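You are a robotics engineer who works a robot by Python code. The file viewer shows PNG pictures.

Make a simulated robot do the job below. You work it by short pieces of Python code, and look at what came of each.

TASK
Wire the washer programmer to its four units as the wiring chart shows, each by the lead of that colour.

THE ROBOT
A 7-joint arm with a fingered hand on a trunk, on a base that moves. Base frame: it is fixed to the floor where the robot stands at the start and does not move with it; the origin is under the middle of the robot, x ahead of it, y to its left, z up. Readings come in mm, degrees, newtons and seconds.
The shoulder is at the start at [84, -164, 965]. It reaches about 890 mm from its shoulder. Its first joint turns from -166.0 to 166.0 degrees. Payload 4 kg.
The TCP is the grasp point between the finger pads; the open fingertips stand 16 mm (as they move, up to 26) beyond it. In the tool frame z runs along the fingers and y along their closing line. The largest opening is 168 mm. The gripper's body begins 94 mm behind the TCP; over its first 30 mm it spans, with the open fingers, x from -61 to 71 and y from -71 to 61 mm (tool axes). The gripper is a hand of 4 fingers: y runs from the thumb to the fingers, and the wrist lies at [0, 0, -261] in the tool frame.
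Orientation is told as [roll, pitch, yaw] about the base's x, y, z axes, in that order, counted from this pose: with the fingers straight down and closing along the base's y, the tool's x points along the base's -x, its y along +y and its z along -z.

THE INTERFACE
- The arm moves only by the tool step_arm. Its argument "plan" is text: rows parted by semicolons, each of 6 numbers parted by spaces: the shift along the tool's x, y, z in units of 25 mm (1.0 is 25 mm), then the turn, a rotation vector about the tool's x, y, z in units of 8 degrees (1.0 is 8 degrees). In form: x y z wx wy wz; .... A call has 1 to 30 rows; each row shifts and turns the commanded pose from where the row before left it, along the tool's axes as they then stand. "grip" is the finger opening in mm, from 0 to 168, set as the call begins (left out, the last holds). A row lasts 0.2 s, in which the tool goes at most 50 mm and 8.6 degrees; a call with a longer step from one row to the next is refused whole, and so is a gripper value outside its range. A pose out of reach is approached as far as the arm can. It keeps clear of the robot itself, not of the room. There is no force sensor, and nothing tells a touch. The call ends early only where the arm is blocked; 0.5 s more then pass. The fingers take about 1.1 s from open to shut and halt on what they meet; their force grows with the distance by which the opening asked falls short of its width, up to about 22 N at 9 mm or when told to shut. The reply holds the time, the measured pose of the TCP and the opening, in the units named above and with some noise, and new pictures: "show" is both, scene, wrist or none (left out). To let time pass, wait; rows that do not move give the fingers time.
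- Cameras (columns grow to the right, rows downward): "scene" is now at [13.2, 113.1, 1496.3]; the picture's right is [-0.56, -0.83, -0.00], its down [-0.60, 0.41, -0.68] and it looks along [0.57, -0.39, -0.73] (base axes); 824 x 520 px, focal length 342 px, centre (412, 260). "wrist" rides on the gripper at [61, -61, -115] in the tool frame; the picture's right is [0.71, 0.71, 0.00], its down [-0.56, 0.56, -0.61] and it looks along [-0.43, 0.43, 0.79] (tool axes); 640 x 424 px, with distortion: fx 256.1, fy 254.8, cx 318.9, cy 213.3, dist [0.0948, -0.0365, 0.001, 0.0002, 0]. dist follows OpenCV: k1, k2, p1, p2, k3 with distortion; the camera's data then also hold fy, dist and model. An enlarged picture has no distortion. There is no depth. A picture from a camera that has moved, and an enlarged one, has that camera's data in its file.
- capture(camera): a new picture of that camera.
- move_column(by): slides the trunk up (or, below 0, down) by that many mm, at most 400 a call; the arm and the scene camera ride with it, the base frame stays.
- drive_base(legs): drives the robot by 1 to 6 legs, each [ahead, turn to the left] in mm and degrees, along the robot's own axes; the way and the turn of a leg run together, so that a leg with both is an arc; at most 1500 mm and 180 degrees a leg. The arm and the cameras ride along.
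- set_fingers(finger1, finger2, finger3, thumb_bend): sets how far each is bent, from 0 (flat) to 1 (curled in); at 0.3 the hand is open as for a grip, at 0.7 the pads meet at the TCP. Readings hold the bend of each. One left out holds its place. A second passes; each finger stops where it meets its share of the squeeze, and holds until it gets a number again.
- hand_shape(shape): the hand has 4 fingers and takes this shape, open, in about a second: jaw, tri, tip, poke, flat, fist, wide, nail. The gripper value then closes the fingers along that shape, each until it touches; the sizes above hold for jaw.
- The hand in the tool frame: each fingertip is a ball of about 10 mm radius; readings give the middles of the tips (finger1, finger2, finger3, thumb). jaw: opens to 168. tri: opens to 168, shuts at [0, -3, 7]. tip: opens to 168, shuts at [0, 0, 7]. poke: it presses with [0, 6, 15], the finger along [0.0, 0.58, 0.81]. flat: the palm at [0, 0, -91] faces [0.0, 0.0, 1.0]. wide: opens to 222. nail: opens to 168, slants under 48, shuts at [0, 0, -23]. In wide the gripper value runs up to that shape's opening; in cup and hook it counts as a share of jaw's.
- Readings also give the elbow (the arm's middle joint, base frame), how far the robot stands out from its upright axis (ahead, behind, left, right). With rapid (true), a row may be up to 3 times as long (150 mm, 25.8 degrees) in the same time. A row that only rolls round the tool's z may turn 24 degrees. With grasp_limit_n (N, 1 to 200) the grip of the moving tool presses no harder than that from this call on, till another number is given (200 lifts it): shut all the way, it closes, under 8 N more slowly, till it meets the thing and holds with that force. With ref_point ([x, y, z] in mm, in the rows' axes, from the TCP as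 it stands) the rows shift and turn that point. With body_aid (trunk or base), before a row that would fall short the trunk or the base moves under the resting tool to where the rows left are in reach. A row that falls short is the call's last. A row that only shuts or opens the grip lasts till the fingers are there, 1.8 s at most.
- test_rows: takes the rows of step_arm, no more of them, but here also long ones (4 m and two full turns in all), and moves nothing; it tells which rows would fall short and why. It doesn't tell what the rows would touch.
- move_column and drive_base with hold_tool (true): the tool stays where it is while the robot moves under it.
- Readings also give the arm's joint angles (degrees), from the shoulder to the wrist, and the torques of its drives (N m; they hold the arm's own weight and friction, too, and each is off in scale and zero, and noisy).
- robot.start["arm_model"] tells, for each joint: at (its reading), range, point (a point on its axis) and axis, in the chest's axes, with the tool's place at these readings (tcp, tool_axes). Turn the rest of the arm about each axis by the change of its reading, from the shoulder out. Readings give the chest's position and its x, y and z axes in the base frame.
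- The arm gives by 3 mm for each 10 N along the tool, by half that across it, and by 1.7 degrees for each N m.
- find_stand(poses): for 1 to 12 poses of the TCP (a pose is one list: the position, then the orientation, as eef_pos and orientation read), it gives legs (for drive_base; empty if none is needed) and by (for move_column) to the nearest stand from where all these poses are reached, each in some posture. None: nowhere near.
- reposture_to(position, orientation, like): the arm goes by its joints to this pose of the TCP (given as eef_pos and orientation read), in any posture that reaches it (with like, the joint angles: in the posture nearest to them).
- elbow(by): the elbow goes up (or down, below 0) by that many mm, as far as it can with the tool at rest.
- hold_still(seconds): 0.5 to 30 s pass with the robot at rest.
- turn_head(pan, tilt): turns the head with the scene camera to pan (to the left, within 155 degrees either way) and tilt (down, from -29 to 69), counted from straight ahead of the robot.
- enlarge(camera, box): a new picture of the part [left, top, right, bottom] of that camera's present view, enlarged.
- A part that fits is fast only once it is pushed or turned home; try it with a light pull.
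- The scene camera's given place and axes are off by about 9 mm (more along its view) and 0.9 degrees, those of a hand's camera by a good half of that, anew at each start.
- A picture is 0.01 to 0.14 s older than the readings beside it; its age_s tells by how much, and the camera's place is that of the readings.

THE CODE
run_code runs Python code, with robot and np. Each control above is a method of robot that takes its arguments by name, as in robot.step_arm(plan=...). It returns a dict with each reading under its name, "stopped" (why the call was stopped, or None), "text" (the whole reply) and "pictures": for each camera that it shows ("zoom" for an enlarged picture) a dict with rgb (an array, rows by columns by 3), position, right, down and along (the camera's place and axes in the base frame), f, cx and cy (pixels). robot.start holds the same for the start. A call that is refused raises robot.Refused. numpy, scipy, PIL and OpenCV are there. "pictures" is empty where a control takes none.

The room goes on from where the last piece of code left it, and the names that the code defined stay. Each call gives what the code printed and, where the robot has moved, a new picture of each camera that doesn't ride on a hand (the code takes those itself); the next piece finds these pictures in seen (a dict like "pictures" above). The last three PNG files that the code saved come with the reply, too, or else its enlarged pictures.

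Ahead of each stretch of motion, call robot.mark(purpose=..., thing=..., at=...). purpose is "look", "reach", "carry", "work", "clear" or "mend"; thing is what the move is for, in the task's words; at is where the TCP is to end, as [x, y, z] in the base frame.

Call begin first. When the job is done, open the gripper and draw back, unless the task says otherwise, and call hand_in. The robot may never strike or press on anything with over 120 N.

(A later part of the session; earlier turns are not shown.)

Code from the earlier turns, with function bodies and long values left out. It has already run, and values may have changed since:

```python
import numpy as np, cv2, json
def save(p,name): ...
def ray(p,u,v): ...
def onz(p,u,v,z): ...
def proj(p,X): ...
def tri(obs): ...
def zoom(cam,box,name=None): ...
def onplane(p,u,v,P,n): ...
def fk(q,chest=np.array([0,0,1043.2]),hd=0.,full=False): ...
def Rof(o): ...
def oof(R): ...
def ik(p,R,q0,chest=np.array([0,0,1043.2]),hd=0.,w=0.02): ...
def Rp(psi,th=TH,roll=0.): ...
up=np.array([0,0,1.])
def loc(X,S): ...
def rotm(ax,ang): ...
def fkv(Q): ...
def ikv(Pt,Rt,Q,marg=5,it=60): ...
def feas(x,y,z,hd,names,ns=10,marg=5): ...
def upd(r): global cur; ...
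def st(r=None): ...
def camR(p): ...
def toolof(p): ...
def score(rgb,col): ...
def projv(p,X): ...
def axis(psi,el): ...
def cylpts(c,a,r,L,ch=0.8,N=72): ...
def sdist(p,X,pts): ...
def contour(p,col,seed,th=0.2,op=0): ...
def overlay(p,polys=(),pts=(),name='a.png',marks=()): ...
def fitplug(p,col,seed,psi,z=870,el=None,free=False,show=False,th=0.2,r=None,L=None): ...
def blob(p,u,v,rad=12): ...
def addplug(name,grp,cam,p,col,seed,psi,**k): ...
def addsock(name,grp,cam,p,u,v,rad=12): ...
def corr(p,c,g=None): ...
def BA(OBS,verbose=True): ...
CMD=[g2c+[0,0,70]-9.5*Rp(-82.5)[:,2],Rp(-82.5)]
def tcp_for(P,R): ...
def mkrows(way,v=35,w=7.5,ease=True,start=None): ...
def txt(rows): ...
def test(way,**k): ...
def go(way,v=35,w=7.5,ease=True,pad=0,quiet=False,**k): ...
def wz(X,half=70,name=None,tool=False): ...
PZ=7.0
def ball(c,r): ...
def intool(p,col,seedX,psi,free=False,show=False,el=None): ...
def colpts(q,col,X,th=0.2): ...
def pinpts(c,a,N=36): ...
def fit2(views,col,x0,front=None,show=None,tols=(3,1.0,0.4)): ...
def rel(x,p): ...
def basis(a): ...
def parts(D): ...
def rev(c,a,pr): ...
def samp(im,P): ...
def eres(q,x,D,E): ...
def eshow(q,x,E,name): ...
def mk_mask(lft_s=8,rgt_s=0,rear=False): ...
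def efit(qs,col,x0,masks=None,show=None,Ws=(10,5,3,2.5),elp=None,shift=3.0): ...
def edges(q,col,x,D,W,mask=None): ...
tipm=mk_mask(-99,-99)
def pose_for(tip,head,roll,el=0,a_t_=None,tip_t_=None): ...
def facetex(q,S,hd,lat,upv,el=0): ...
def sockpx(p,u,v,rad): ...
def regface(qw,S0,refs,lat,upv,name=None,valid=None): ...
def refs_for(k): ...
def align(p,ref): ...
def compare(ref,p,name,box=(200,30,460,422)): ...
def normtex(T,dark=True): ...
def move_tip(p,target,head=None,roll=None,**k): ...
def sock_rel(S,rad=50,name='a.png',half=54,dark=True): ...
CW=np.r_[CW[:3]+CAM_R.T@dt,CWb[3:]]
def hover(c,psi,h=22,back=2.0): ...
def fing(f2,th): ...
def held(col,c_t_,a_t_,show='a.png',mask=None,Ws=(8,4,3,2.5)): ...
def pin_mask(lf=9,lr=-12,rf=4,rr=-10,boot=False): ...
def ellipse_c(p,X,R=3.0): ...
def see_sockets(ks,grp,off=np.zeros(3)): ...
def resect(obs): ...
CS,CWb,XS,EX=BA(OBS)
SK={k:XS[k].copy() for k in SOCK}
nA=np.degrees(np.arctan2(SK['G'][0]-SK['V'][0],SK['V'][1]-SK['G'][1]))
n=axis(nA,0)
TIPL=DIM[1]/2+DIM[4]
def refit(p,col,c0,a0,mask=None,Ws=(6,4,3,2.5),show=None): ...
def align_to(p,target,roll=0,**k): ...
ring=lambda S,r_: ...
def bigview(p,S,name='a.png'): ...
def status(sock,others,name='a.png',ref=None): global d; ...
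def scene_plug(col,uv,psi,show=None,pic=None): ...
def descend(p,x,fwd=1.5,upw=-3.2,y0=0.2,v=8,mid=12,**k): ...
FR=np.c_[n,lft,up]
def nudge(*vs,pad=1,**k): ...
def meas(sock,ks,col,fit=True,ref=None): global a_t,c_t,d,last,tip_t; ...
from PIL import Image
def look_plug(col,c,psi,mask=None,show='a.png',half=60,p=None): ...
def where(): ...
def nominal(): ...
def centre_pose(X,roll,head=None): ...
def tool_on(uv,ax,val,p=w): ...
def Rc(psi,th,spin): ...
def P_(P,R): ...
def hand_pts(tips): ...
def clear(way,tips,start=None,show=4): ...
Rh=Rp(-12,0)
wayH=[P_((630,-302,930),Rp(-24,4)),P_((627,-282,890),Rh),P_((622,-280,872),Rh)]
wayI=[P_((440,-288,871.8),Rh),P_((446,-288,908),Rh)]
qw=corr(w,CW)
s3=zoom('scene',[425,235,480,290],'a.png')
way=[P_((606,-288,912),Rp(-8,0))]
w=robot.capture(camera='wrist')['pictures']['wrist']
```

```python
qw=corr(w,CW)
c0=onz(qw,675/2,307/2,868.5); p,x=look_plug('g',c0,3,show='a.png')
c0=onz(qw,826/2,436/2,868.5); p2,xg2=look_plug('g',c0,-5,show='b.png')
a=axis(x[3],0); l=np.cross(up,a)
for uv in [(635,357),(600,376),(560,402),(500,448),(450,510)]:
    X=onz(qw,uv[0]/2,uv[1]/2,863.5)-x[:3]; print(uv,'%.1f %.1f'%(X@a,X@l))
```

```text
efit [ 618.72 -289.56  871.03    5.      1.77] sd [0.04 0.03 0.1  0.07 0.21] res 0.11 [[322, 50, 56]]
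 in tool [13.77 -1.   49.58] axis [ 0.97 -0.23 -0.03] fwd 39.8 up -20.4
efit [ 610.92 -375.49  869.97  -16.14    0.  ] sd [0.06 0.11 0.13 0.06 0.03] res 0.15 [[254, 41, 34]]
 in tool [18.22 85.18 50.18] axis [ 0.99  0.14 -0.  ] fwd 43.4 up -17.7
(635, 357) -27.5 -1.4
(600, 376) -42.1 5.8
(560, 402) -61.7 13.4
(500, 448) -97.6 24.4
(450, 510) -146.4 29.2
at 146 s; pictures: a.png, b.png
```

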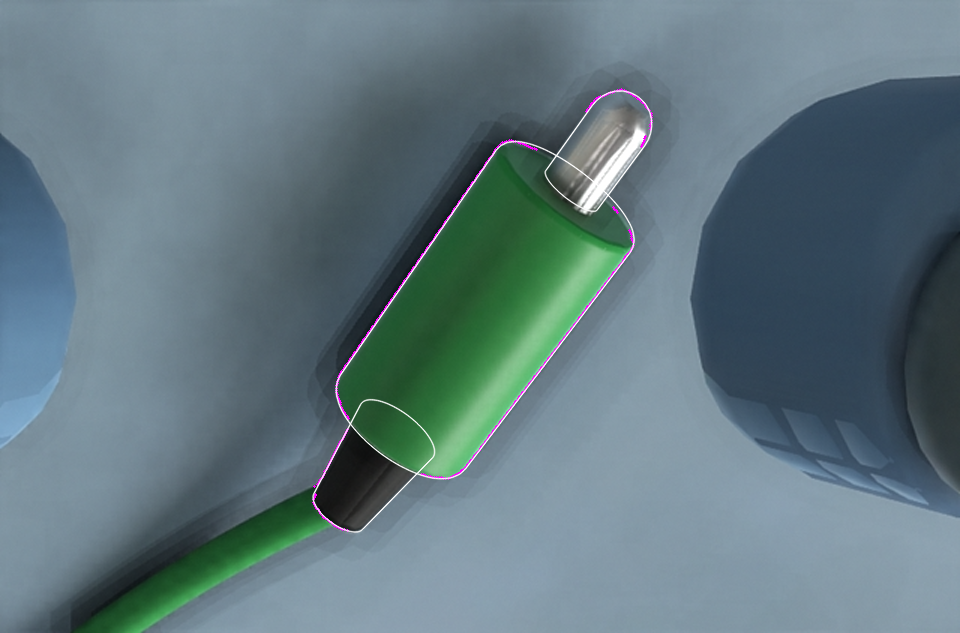

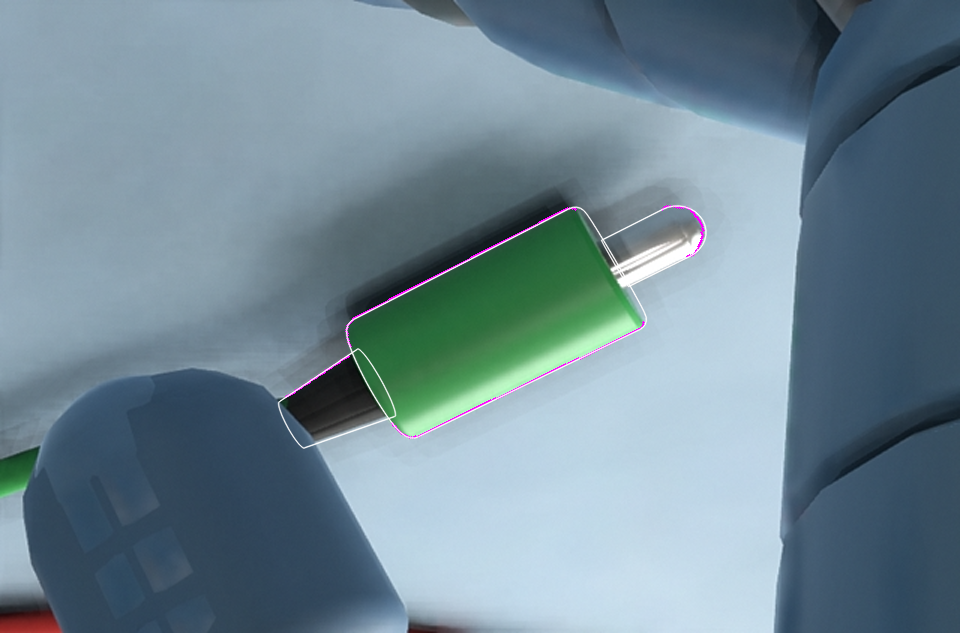

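```python
def descend2(p,x,want=(5,0,9.8),v=10,mid=14,th=0,**k):
    """bring the plug's middle to 'want' in the tool frame, the hand straight down along the plug"""
    t,Rt=toolof(p); R=Rp(x[3],th); Rn=R@Rt.T@CMD[1]; tw=x[:3]-R@np.array(want,float); pn=CMD[0]+tw-t; print('shift',tw-t)
    way=[(pn+[0,0,mid],Rn)] if (t-tw)[2]>mid+3 else []
    return go(way+[(pn,Rn)],v=v,pad=1,**k)
r=upd(robot.set_fingers(finger2=0.655,thumb_bend=0.655)); print(r['clock'],r['fingertips'])
tq0=np.array(cur['joint torques'])
descend2(p,x,want=(5,0,10.2),grasp_limit_n=4)
print('dq',np.array(cur['joint torques'])-tq0,np.array(cur['eef_pos'])+PZ*CMD[1][:,2])
p1=wz([4,0,10],60,tool=True); c1,a1=refit(p1,'g',np.array([5,0,10.]),np.array([1.,0,0]),mask=tipm,Ws=(16,10,6,4,2.5),show='a.png')
```

```text
146.9 [[40.8, 0.2, 6.9], [0.0, 24.0, 8.5], [-42.0, 0.0, 5.8], [-0.5, -20.5, 6.1]]
shift [  8.81  -1.15 -39.37]
t 148.4 err [-3.21 -0.65  2.27] [ 0.16  0.43 -0.15] q [6.8, 28.5, 44.8, 76.0, 0.5, 59.4, 49.8] 
 bend [0.55, 0.65, 0.55, 0.65] tips [0.1, 20.2, 6.7] [-0.5, -20.5, 6.1] chest z 1096.9
dq [-0.57  0.58 -1.03  0.58 -0.08 -0.09  0.02] [ 611.6  -289.84  874.9 ]
efit [ 617.91 -291.21  868.34    4.24   -0.08] sd [0.03 0.03 0.06 0.07 0.14] res 0.1 [[382, 59, 59]]
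 in tool [ 4.33  0.51 12.4 ] axis [ 1.    0.01 -0.  ] fwd 6.9 up -0.8
 tip [26.56  0.79 12.34]
at 148 s; pictures: scene, a.png
```

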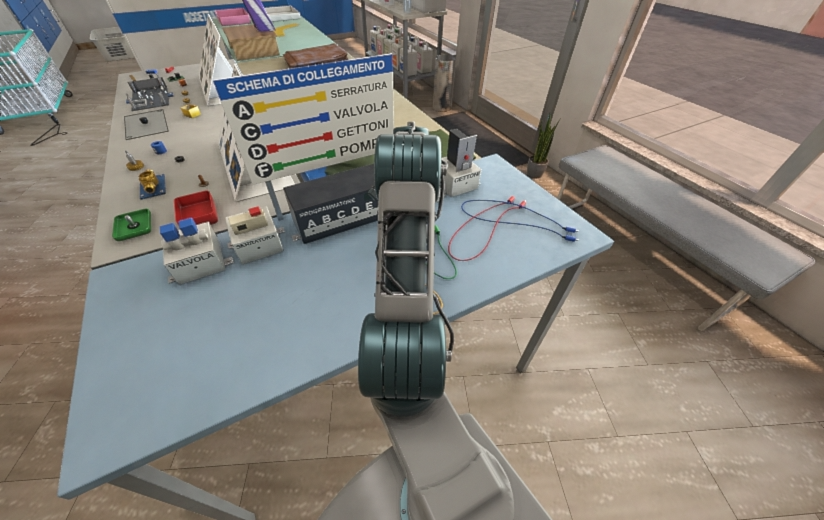

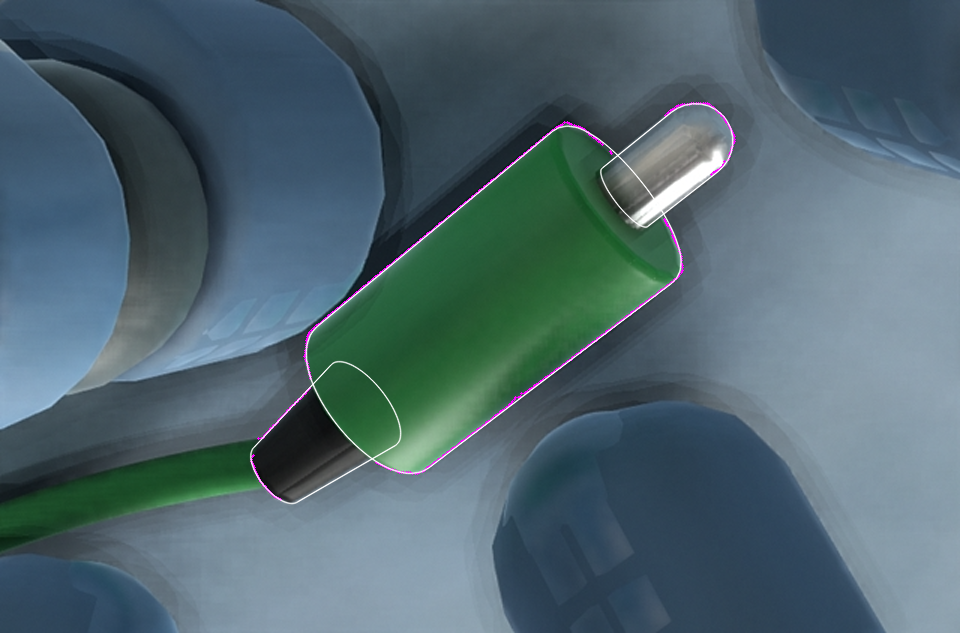

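```python
tq0=np.array(cur['joint torques'])
nudge((-1.0,0,-2.6),pad=2)
p1=wz([4,0,10],60,tool=True); c1,a1=refit(p1,'g',c1-[0,0,2.5],a1,mask=tipm,Ws=(16,10,6,4,2.5),show='a.png'); print(cur['fingertips'])
```

```text
t 149.1 None err [-2.54 -0.9   1.47] tips [0.1, 20.2, 6.7] [-0.5, -20.5, 6.1] dq [ 0.49 -0.75  0.22 -0.31  0.08  0.12 -0.01]
efit [ 616.66 -291.8   869.67    4.3    -0.19] sd [0.02 0.03 0.06 0.07 0.14] res 0.09 [[392, 61, 59]]
 in tool [5.29 1.42 9.64] axis [ 1.    0.01 -0.  ] fwd 5.6 up 1.9
 tip [27.52  1.69  9.61]
[[40.8, 0.2, 6.9], [0.1, 20.2, 6.7], [-42.0, 0.0, 5.8], [-0.5, -20.5, 6.1]]
at 149 s; pictures: scene, a.png
```

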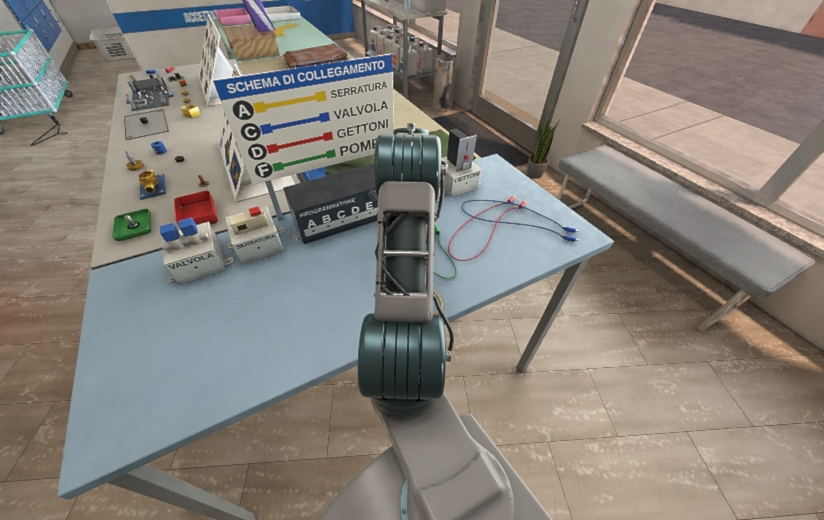

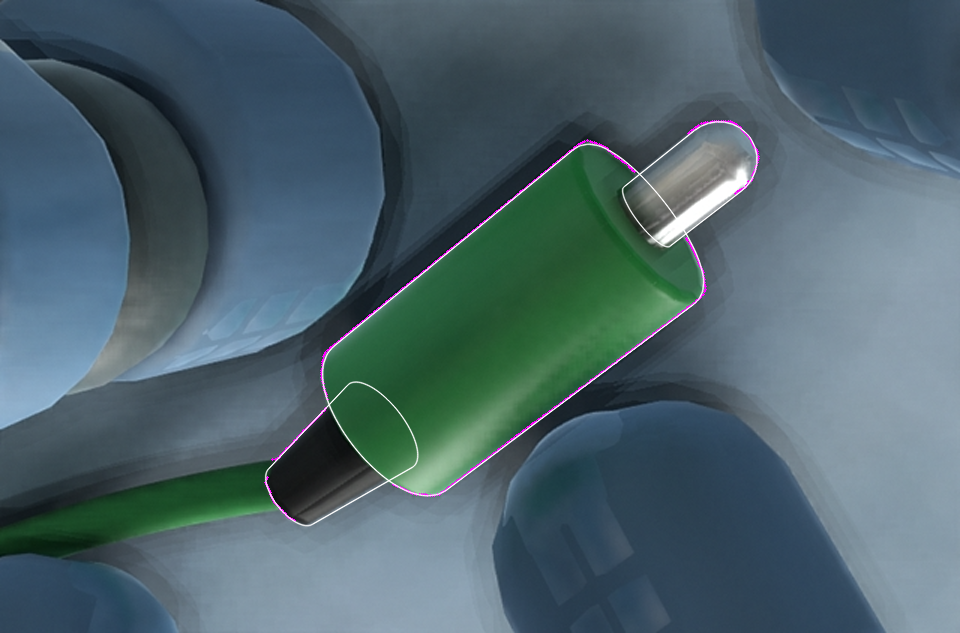

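```python
tq0=np.array(cur['joint torques'])
fing(0.72,0.72)
pA=wz([4,0,10],60,tool=True)
robot.mark(purpose='carry',thing='green lead, plug for F',at=[float(v) for v in SK['F']-25*n])
nudge((0,0,5),(0,0,9),(0,0,9),(0,0,4),pad=0,grasp_limit_n=10)
pB=wz([4,0,12],60,tool=True); save(pB,'b.png')
cA,aA=refit(pA,'g',c1,a1,Ws=(12,8,4,2.5),show='a.png'); print(cur['fingertips'])
```

```text
bend [0.55, 0.66, 0.55, 0.68] [ 0.4 18.4  6.7] [  0.1 -13.7   7.5] dist 32.1 dq [-0.02  0.35  0.15 -0.05 -0.01 -0.01 -0.05] None
t 152.0 None err [-3.51 -1.3   2.57] tips [-0.2, 16.1, 7.4] [-0.4, -2.6, 2.9] dq [ 0.18  0.2   0.53 -0.26  0.01  0.03 -0.02]
efit [ 616.61 -291.5   869.77    3.89   -0.77] sd [0.03 0.05 0.09 0.17 0.29] res 0.18 [[159, 61, 0]]
 in tool [5.17 1.09 9.76] axis [1.   0.02 0.01] fwd 5.6 up 1.7
 tip [27.39  1.51  9.96]
[[40.8, 0.2, 6.9], [-0.2, 16.1, 7.4], [-42.0, 0.0, 5.8], [-0.4, -2.6, 2.9]]
at 152 s; pictures: scene, b.png, a.png
```

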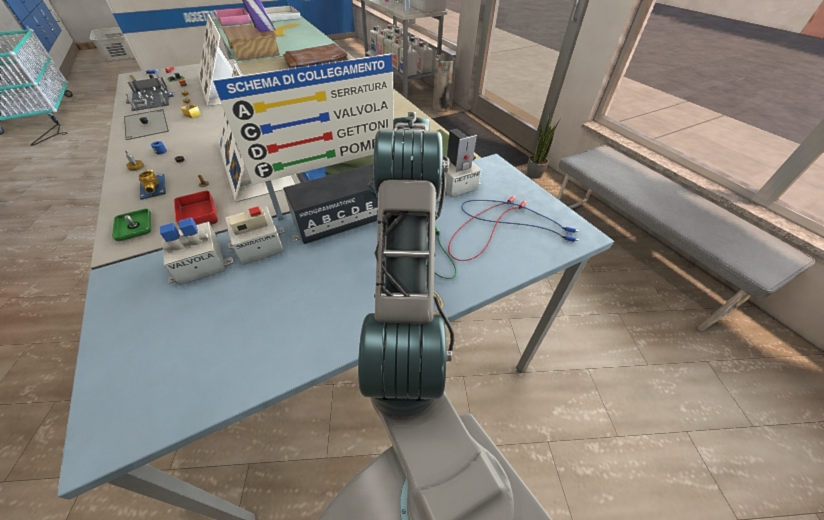

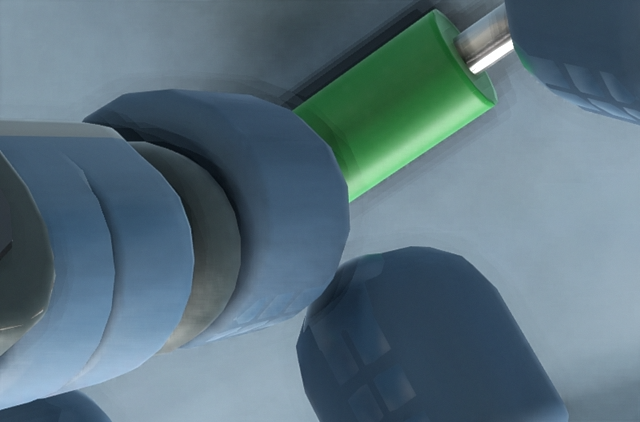

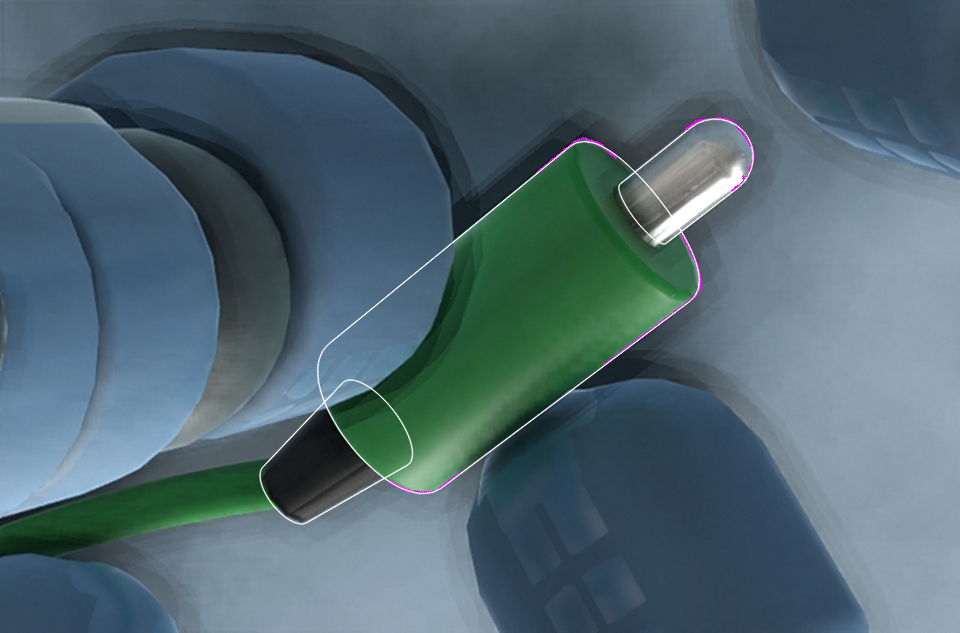

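```python
robot.mark(purpose='mend',thing='green lead, plug for F',at=[612.,-291.,878.])
fing(0.655,0.655)
p,x=look_plug('g',np.array([616.6,-291.5,869]),4,show='a.png')
tq0=np.array(cur['joint torques'])
descend2(p,x,want=(5,0,9.2),grasp_limit_n=5)
print('dq',np.array(cur['joint torques'])-tq0,np.array(cur['eef_pos'])+PZ*CMD[1][:,2])
p1=wz([4,0,10],60,tool=True); c1,a1=refit(p1,'g',np.array([5,0,10.]),np.array([1.,0,0]),mask=tipm,Ws=(16,10,6,4,2.5),show='b.png')
```

```text
bend [0.55, 0.65, 0.55, 0.65] [ 0.7 19.6  7.2] [ -0.2 -18.7   7.1] dist 38.3 dq [ 0.1   0.2   0.39 -0.28 -0.01 -0.01 -0.02] None
efit [ 620.13 -297.51  869.46   -0.7    -0.  ] sd [0.03 0.04 0.08 0.04 0.03] res 0.06 [[337, 7, 38]]
 in tool [ 8.19  7.71 37.57] axis [ 1.   0.1 -0. ] fwd 27.4 up -15.8
shift [  3.71  -7.02 -28.38]
t 154.9 err [-1.12 -1.33  3.16] [ 0.06  0.4  -0.11] q [7.4, 28.3, 46.3, 73.8, 0.5, 59.9, 55.0] 
 bend [0.55, 0.65, 0.55, 0.65] tips [0.7, 19.6, 7.2] [0.0, -20.1, 7.2] chest z 1096.9
dq [-0.24  0.34 -0.24  0.6  -0.06 -0.03  0.  ] [ 616.42 -297.42  871.8 ]
efit [ 619.12 -298.37  869.74   -0.71    0.04] sd [0.03 0.03 0.06 0.07 0.13] res 0.1 [[386, 60, 60]]
 in tool [ 3.43 -1.06  9.11] axis [ 1.  0. -0.] fwd 3.9 up 0.9
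 tip [25.66 -1.02  9.04]
at 155 s; pictures: scene, a.png, b.png
```

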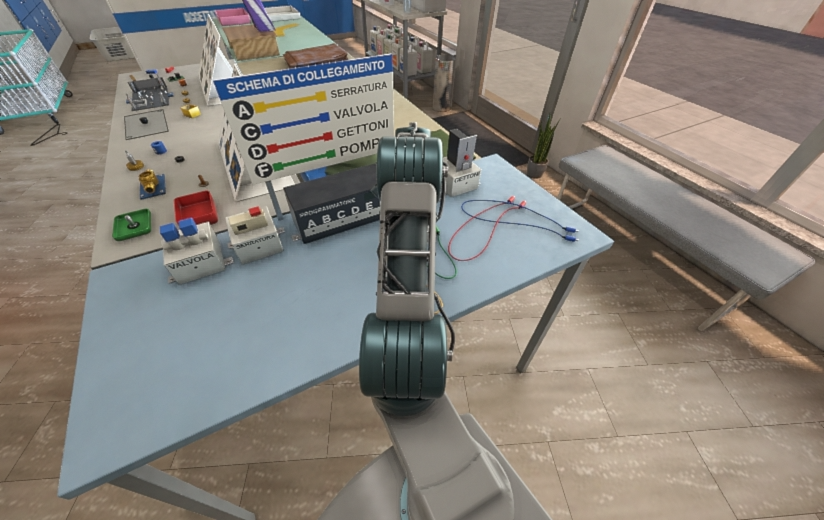

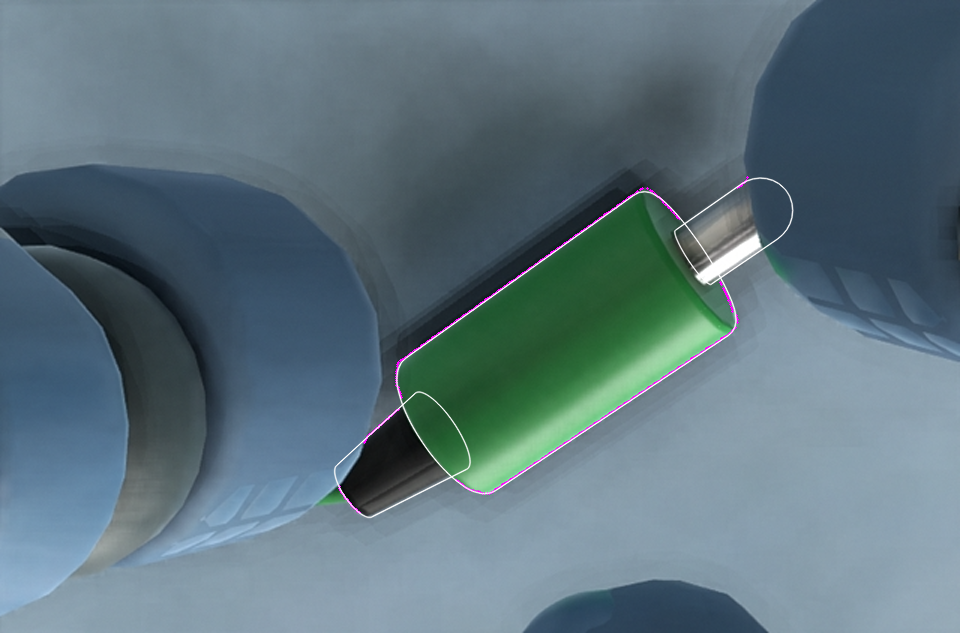

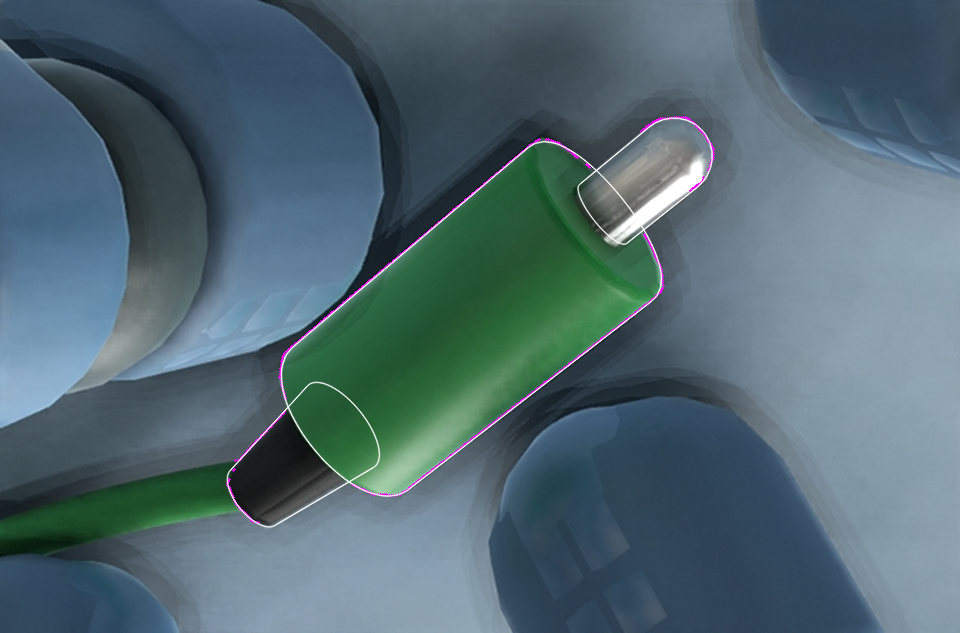

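```python
def gap():
    a,b=np.array(cur['fingertips'][1]),np.array(cur['fingertips'][3]); return np.linalg.norm(a-b)
tq0=np.array(cur['joint torques'])
fing(0.74,0.74)
for i in range(3):
    if gap()<29.3: break
    r=upd(robot.hold_still(seconds=0.5)); print(r['clock'],r['bend'],r['fingertips'][1],r['fingertips'][3],'%.1f'%gap(),np.array(r['joint torques'])-tq0)
pA=wz([4,0,10],60,tool=True); cA,aA=refit(pA,'g',c1,a1,Ws=(16,12,8,4,2.5),show='a.png')
```

```text
bend [0.55, 0.67, 0.55, 0.68] [ 0.  14.7  6.3] [  0.5 -14.1   7. ] dist 28.8 dq [ 0.5  -0.08  0.12 -0.34  0.06  0.01  0.03] None
efit [ 619.34 -298.55  869.72   -0.83   -0.23] sd [0.04 0.05 0.1  0.16 0.29] res 0.19 [[155, 61, 0]]
 in tool [ 3.68 -0.56  9.29] axis [1. 0. 0.] fwd 4.2 up 1.0
 tip [25.91 -0.47  9.33]
at 156 s; pictures: scene, a.png
```

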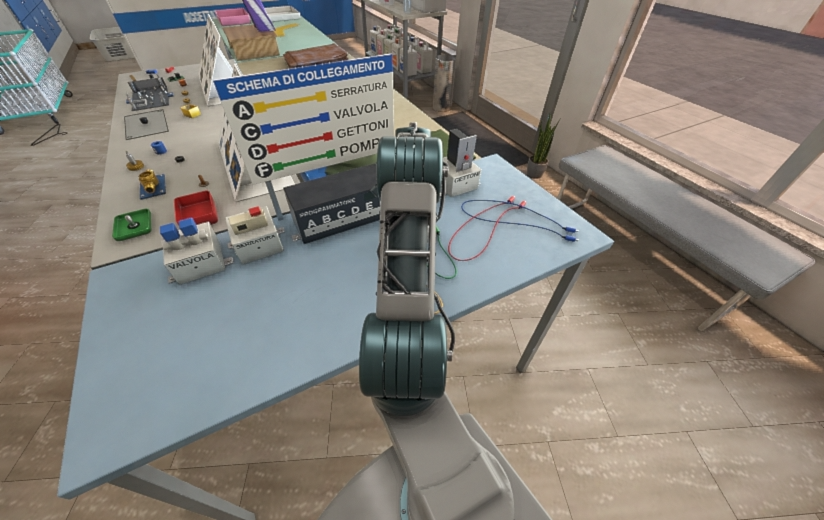

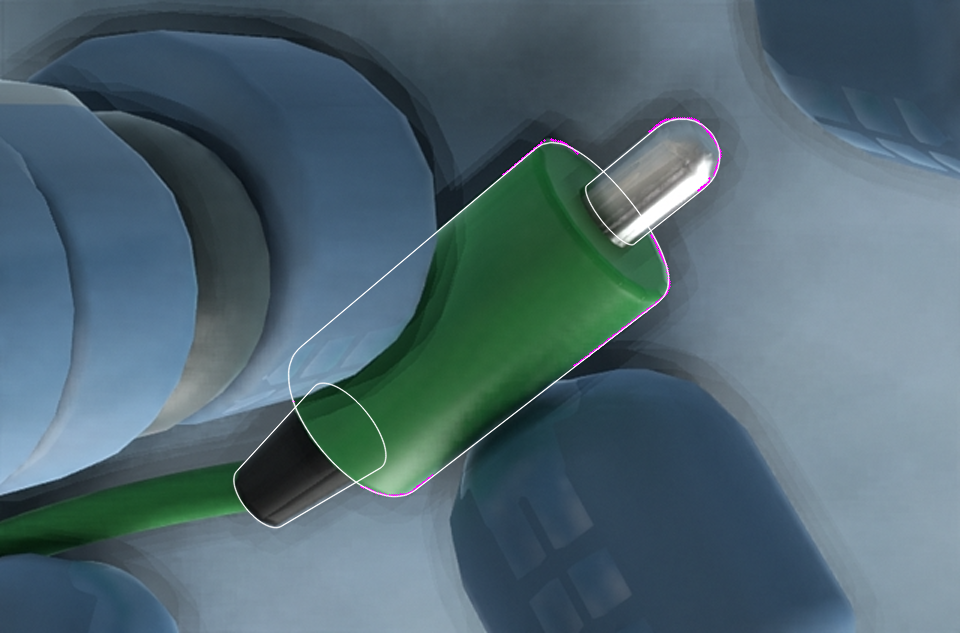

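```python
robot.mark(purpose='carry',thing='green lead, plug for F',at=[float(v) for v in SK['F']-25*n])
nudge((0,0,5),(0,0,8),(0,0,8),(0,0,4),pad=0)
pB=wz([4,0,12],60,tool=True); save(pB,'b.png'); print(cur['fingertips'])
cB,aB=refit(pB,'g',cA,aA,Ws=(20,14,8,4,2.5),show='a.png')
```

```text
t 157.3 None err [-0.98 -1.53 -0.44] tips [0.0, 14.7, 6.3] [-0.3, -12.7, 8.1] dq [ 0.69 -0.14 -0.02 -0.79  0.1   0.11 -0.02]
[[40.8, 0.2, 6.9], [0.0, 14.7, 6.3], [-42.0, 0.0, 5.8], [-0.3, -12.7, 8.1]]
efit [ 619.07 -298.5   891.16   -1.15    0.74] sd [0.04 0.06 0.11 0.17 0.29] res 0.21 [[161, 50, 0]]
 in tool [ 3.23  0.75 10.97] axis [ 1.    0.01 -0.02] fwd 5.1 up -0.5
 tip [25.46  0.99 10.63]
at 157 s; pictures: scene, b.png, a.png
```

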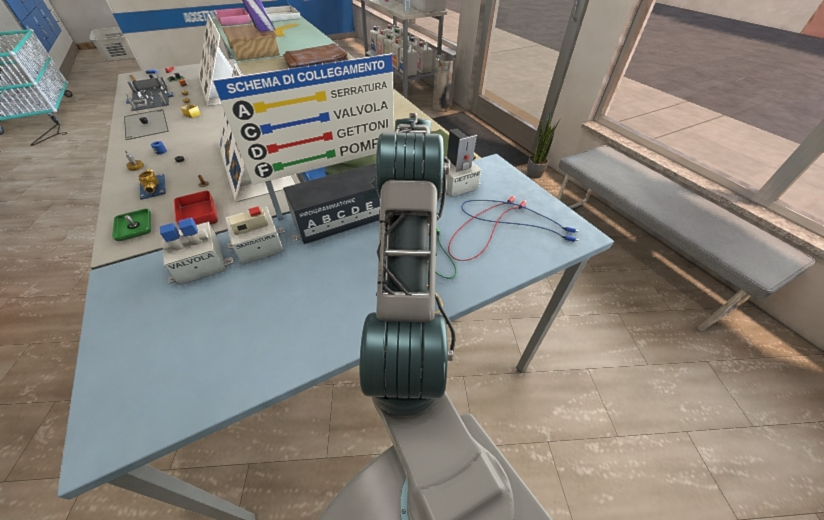

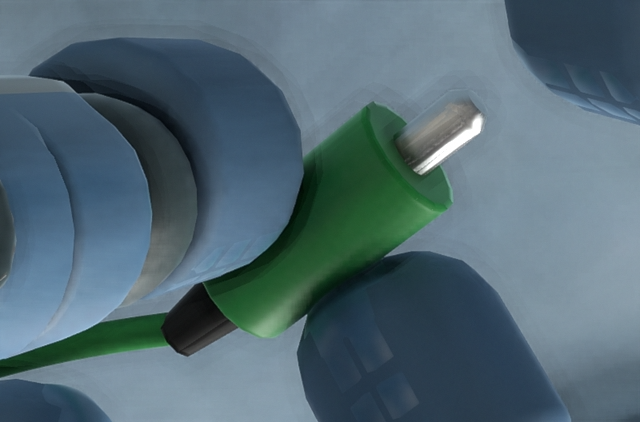

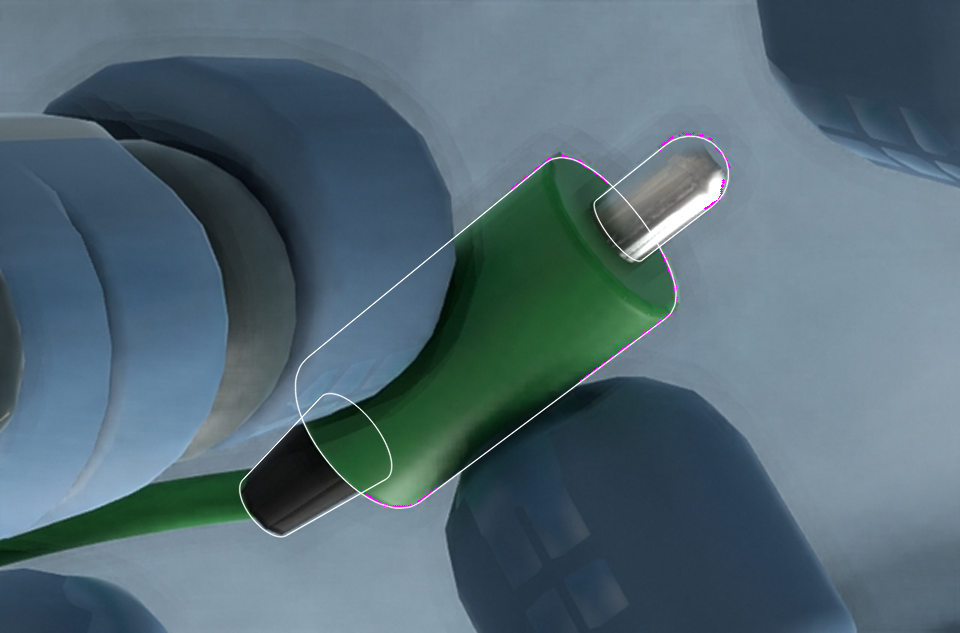

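```python
P0=CMD[0]+PZ*CMD[1][:,2]; print(P0)
way=[P_(P0+[2,0,12],Rp(-5,38,-8))]
clear(way,[42,15,42,15])
go(way,v=20,w=7.5)
pB=wz([2,0,12],60,tool=True); save(pB,'b.png'); print(cur['fingertips'])
w=robot.capture(camera='wrist')['pictures']['wrist']
Image.fromarray(w['rgb']).resize((1280,848),Image.LANCZOS).save('w.png')
```

```text
[ 617.55 -296.09  893.64]
clear: [(9.2, 'table', 'f3tip', 1.0), (17.4, 'table', 'f3', 1.0), (44.5, 'prog', 'f1', 0.05), (60.2, 'prog', 'f1tip', 0.05)]
t 159.1 err [-1.12 -0.95  1.69] [ 0.    0.27 -0.2 ] q [-0.9, 54.1, 25.6, 116.7, -22.2, 5.1, 48.2] 
 bend [0.55, 0.68, 0.55, 0.69] tips [0.0, 14.7, 6.3] [-0.3, -12.7, 8.1] chest z 1096.9
[[40.8, 0.2, 6.9], [0.0, 14.7, 6.3], [-42.0, 0.0, 5.8], [-0.3, -12.7, 8.1]]
at 159 s; pictures: scene, b.png, w.png
```

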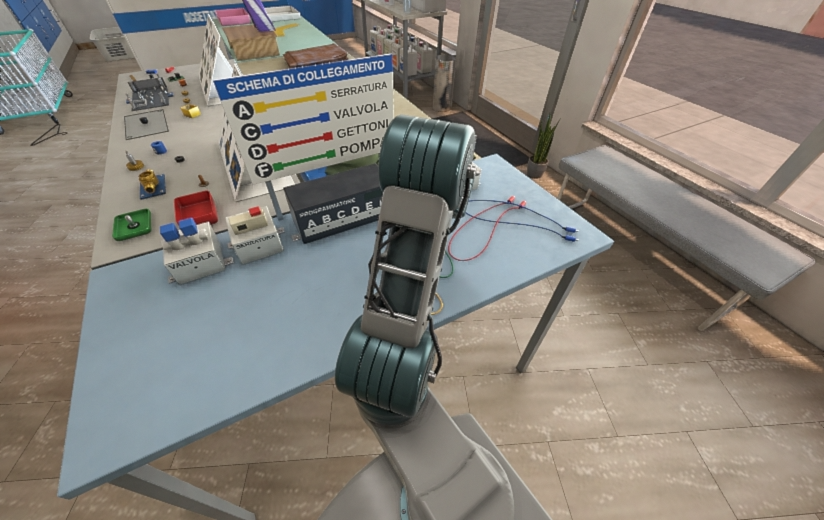

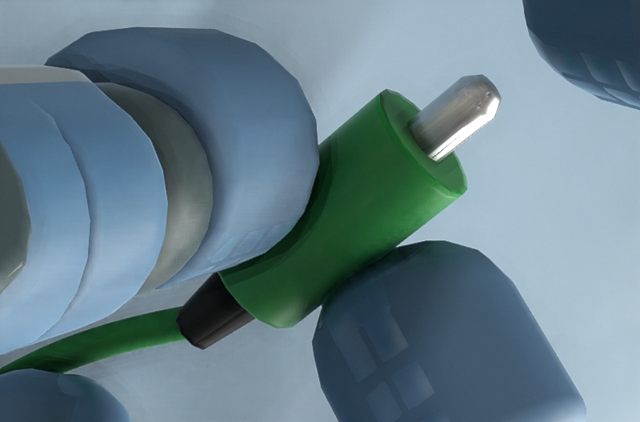

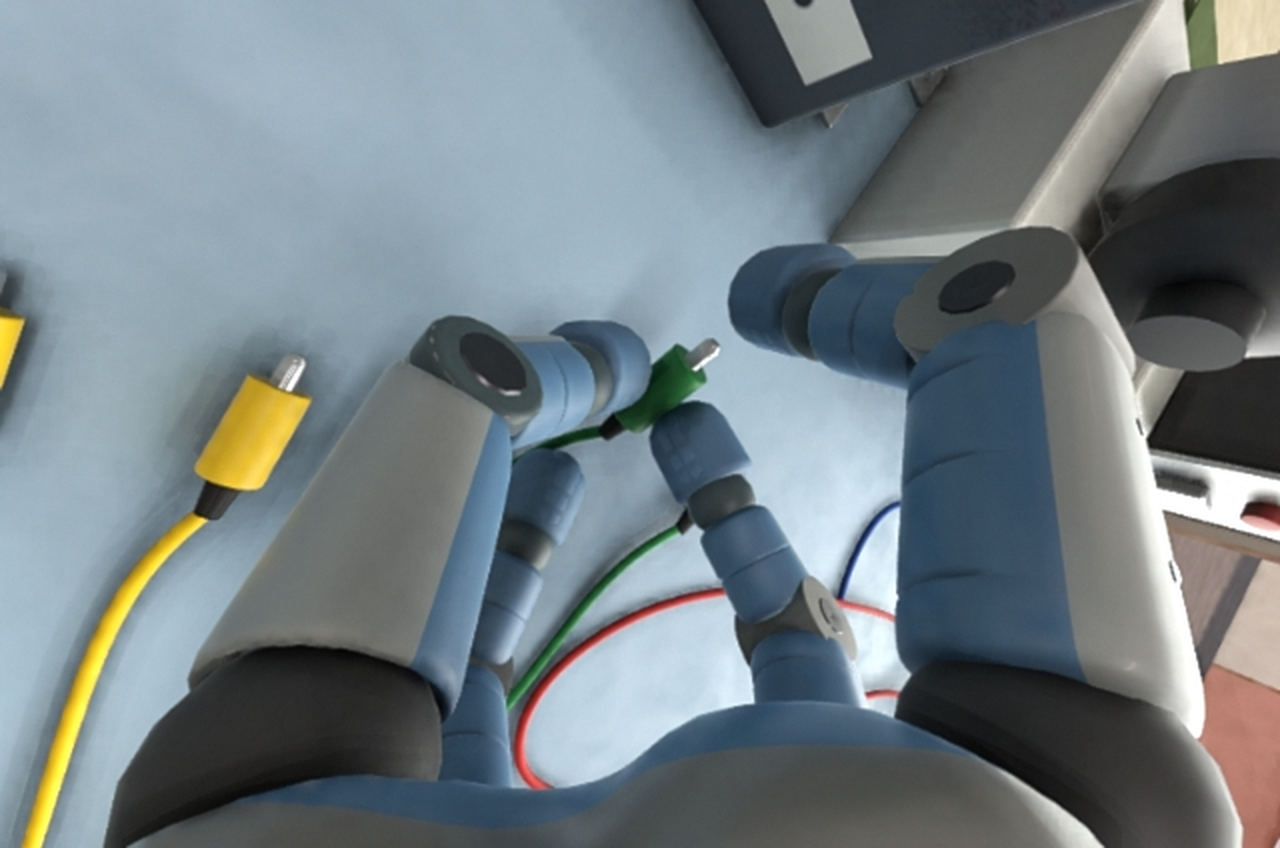

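```python
cC,aC=refit(pB,'g',cB,aB,Ws=(10,6,4,2.5),show='a.png')
print(np.degrees(np.arctan2(aB[2],aB[0])),np.degrees(np.arctan2(aC[2],aC[0])))
print(cur['joint torques'])
```

```text
efit [ 623.45 -300.25  906.64    0.1    36.12] sd [0.02 0.06 0.08 0.24 0.24] res 0.16 [[167, 61, 0]]
 in tool [ 3.36  0.55 10.87] axis [1.   0.01 0.02] fwd 5.1 up -0.4
 tip [25.59  0.77 11.35]
-0.870353183244303 1.2283681628057785
[0.83, 0.37, -11.66, -5.6, -0.91, -0.81, -0.05]
at 159 s; pictures: a.png
```

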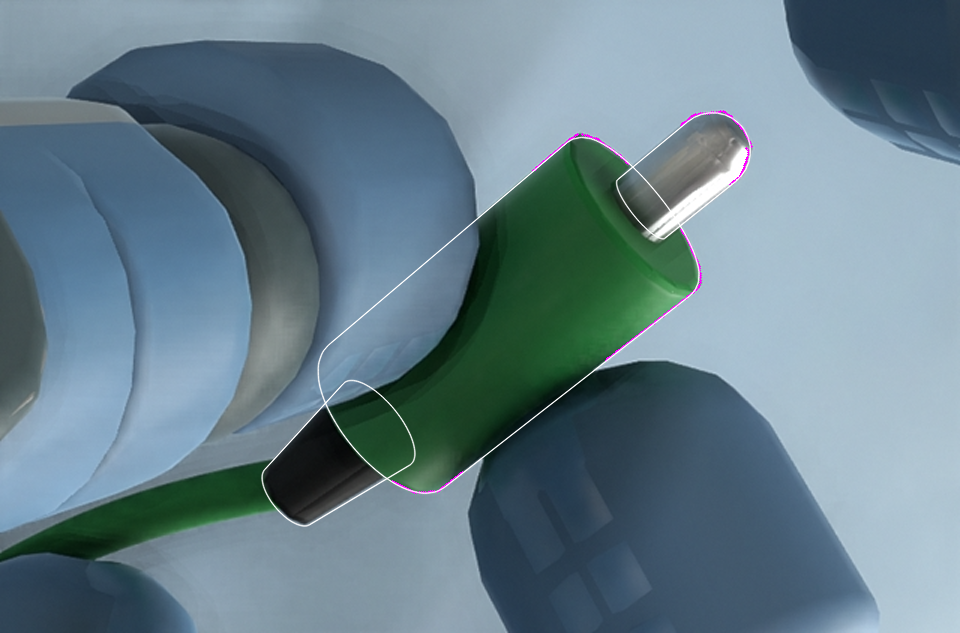

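```python
c_t,a_t=cC,aC; tip_t=c_t+TIPL*a_t
t,Rt=toolof(pB); off=CMD[0]-t; print('cmd-camera',FR.T@off)
S=SK['F']
def PL(f,l,u,th,roll=0,S_=None,psi_=None): return P_((S if S_ is None else S_)+FR@[f,l,u],Rp(nA if psi_ is None else psi_,th,roll))
wayU=[PL(-100,-15,60,28),PL(-70,-6,102,18),PL(-20,2,104,15),PL(8,4,102,15)]
clear(wayU,[42,14,42,14],show=6); test(wayU,v=25)
wayT=[PL(8,4,88.5,15),PL(8,4,88.5,60)]
clear(wayT,[42,14,42,14],start=wayU[-1],show=6)
rows,_=mkrows(wayU+wayT+[PL(-36,4,93,60)],v=50,w=8); print(robot.test_rows(plan=txt(rows))['text'])
```

```text
cmd-camera [ 0.72  3.12 -1.95]
clear: [(13.5, 'prog', 'f2tip', 1.0), (15.1, 'table', 'f3tip', 0.03), (23.6, 'table', 'f3', 0.03), (27.9, 'prog', 'f2', 1.0), (46.1, 'chart', 'f1', 1.0), (53.3, 'chart', 'f1tip', 1.0)]
9 rows: every row is in reach
fingertips at the last pose, as now bent (base frame): [[785.0, -280.0, 1015.0], [744.0, -291.0, 1005.0], [705.0, -272.0, 994.0], [747.0, -263.0, 1003.0]]
clear: [(-0.4, 'prog', 'f2tip', 0.6), (7.8, 'prog', 'th', 1.0), (46.1, 'chart', 'f1', 0.08), (53.3, 'chart', 'f1tip', 0.04), (58.3, 'pump', 'f2', 0.12), (74.8, 'P', 'f2', 1.0)]
every row is in reach
fingertips at the last pose, as now bent (base frame): [[722.0, -274.0, 1031.0], [700.0, -287.0, 996.0], [680.0, -270.0, 959.0], [704.0, -259.0, 995.0]]
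at 159 s; pictures: scene
```

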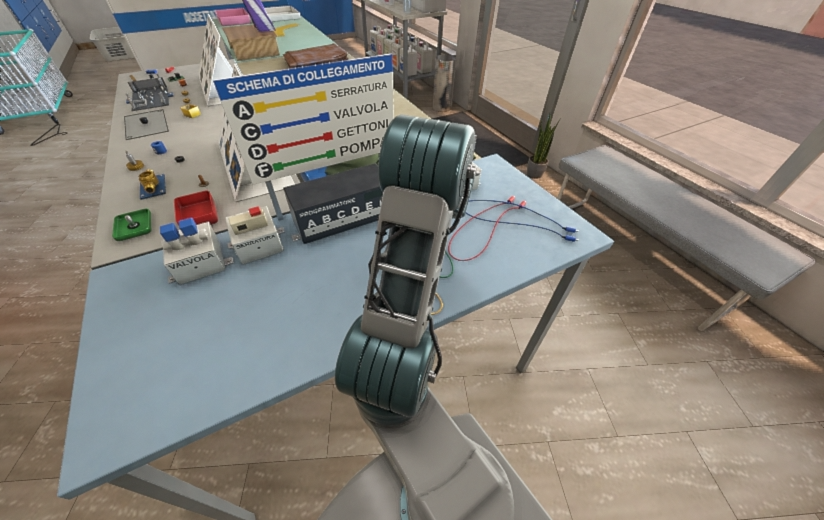

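```python
robot.mark(purpose='carry',thing='green lead, plug for F: turn it along the fingers on the programmer top',at=[float(v) for v in wayT[-1][0]])
go(wayU,v=22,pad=1)
tq0=np.array(cur['joint torques'])
pB=wz([2,0,14],60,tool=True); save(pB,'b.png'); print(cur['fingertips'])
w=robot.capture(camera='wrist')['pictures']['wrist']
Image.fromarray(w['rgb']).resize((1280,848),Image.LANCZOS).save('w.png')
cC,aC=refit(pB,'g',c_t,a_t,Ws=(16,10,6,4,2.5),show='a.png')
```

```text
t 161.8 err [-0.98 -2.75  2.24] [-0.1   0.01 -0.17] q [18.0, 11.3, 51.7, 38.9, -21.9, 74.6, 88.9] 
 bend [0.55, 0.68, 0.55, 0.69] tips [0.0, 14.7, 6.3] [-0.3, -12.7, 8.1] chest z 1096.9
[[40.8, 0.2, 6.9], [0.0, 14.7, 6.3], [-42.0, 0.0, 5.8], [-0.3, -12.7, 8.1]]
efit [ 751.67 -278.97 1002.89   -6.3    19.35] sd [0.02 0.06 0.11 0.18 0.26] res 0.22 [[170, 58, 0]]
 in tool [ 3.96  0.41 10.34] axis [ 1.    0.01 -0.08] fwd 5.2 up 0.4
 tip [26.13  0.59  8.63]
at 162 s; pictures: scene, b.png, w.png, a.png
```

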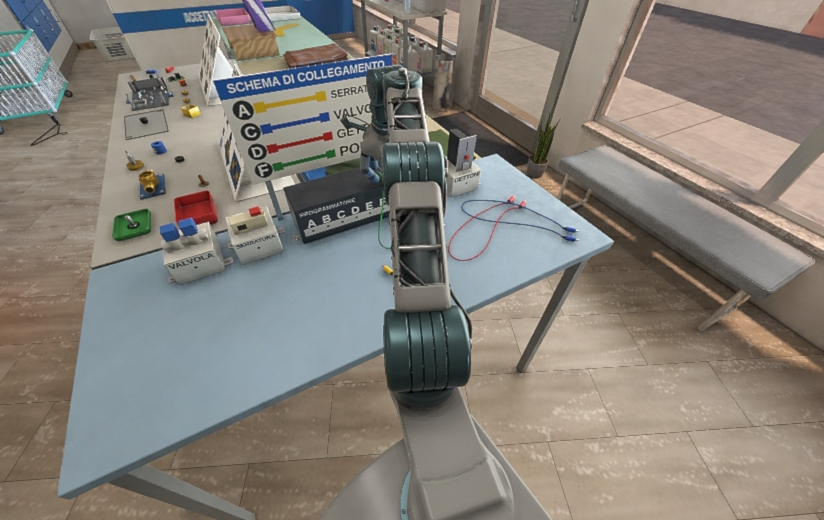

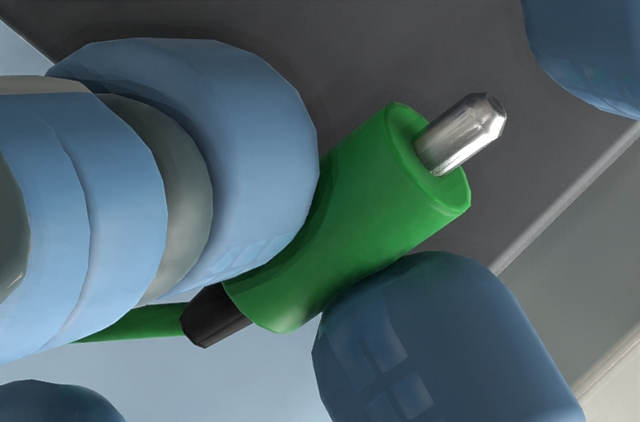

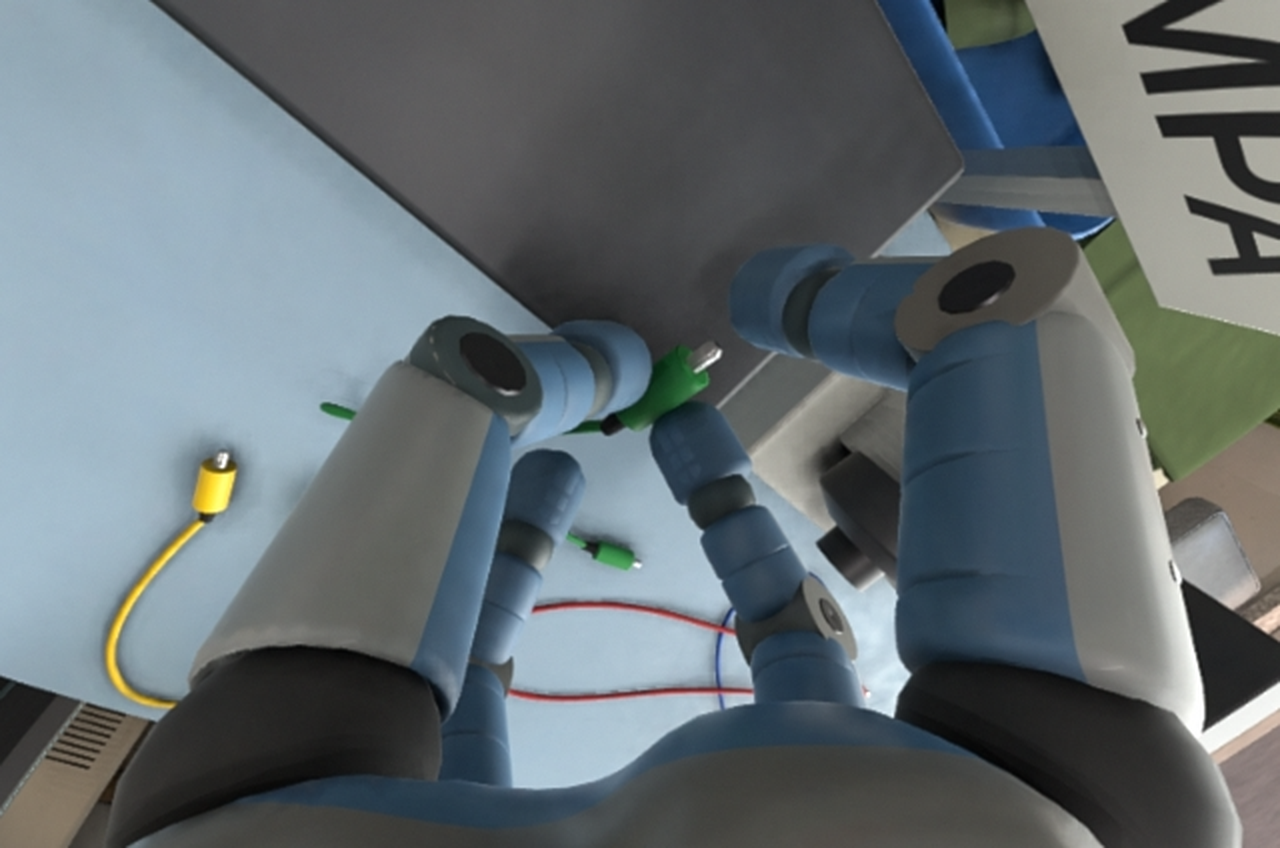

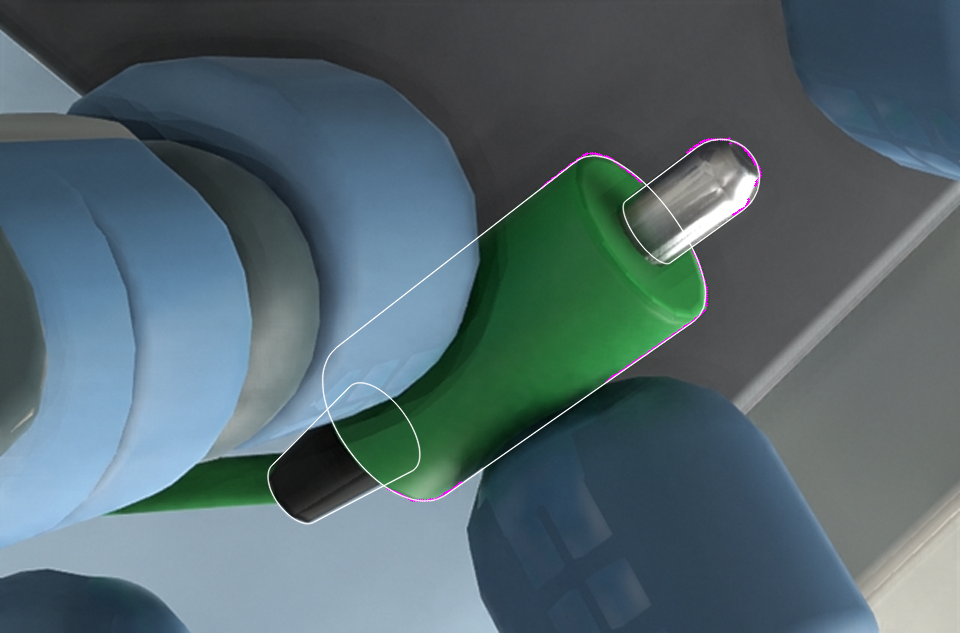

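```python
qw=corr(w,CW); t,Rt=toolof(w); Pn=t+PZ*Rt[:,2]; print('pinch',loc(Pn,S),'cmd',loc(CMD[0]+PZ*CMD[1][:,2],S))
for uv in [(150,0),(350,163),(552,328),(720,406),(775,353),(930,206),(963,168),(880,0)]: print(uv,loc(onz(qw,uv[0]/2,uv[1]/2,S[2]+78),S))
qb=corr(pB,CW)
for uv in [(0,20),(53,62),(497,276),(638,122)]: print(uv,loc(onz(qb,*uv,S[2]+78),S))
```

```text
pinch [  7.76   1.01 104.2 ] cmd [  8.   4. 102.]
(150, 0) [  1.66 137.05  78.  ]
(350, 163) [ 1.65 93.76 78.  ]
(552, 328) [ 1.69 30.43 78.  ]
(720, 406) [ 18.32 -32.43  78.  ]
(775, 353) [ 44.35 -32.64  78.  ]
(930, 206) [106.95 -33.52  78.  ]
(963, 168) [119.51 -31.98  78.  ]
(880, 0) [121.78  21.12  78.  ]
(0, 20) [ 1.13 37.99 78.  ]
(53, 62) [ 1.25 30.33 78.  ]
(497, 276) [ 17.   -32.97  78.  ]
(638, 122) [ 43.97 -31.38  78.  ]
at 162 s; pictures: none, as the robot has not moved
```

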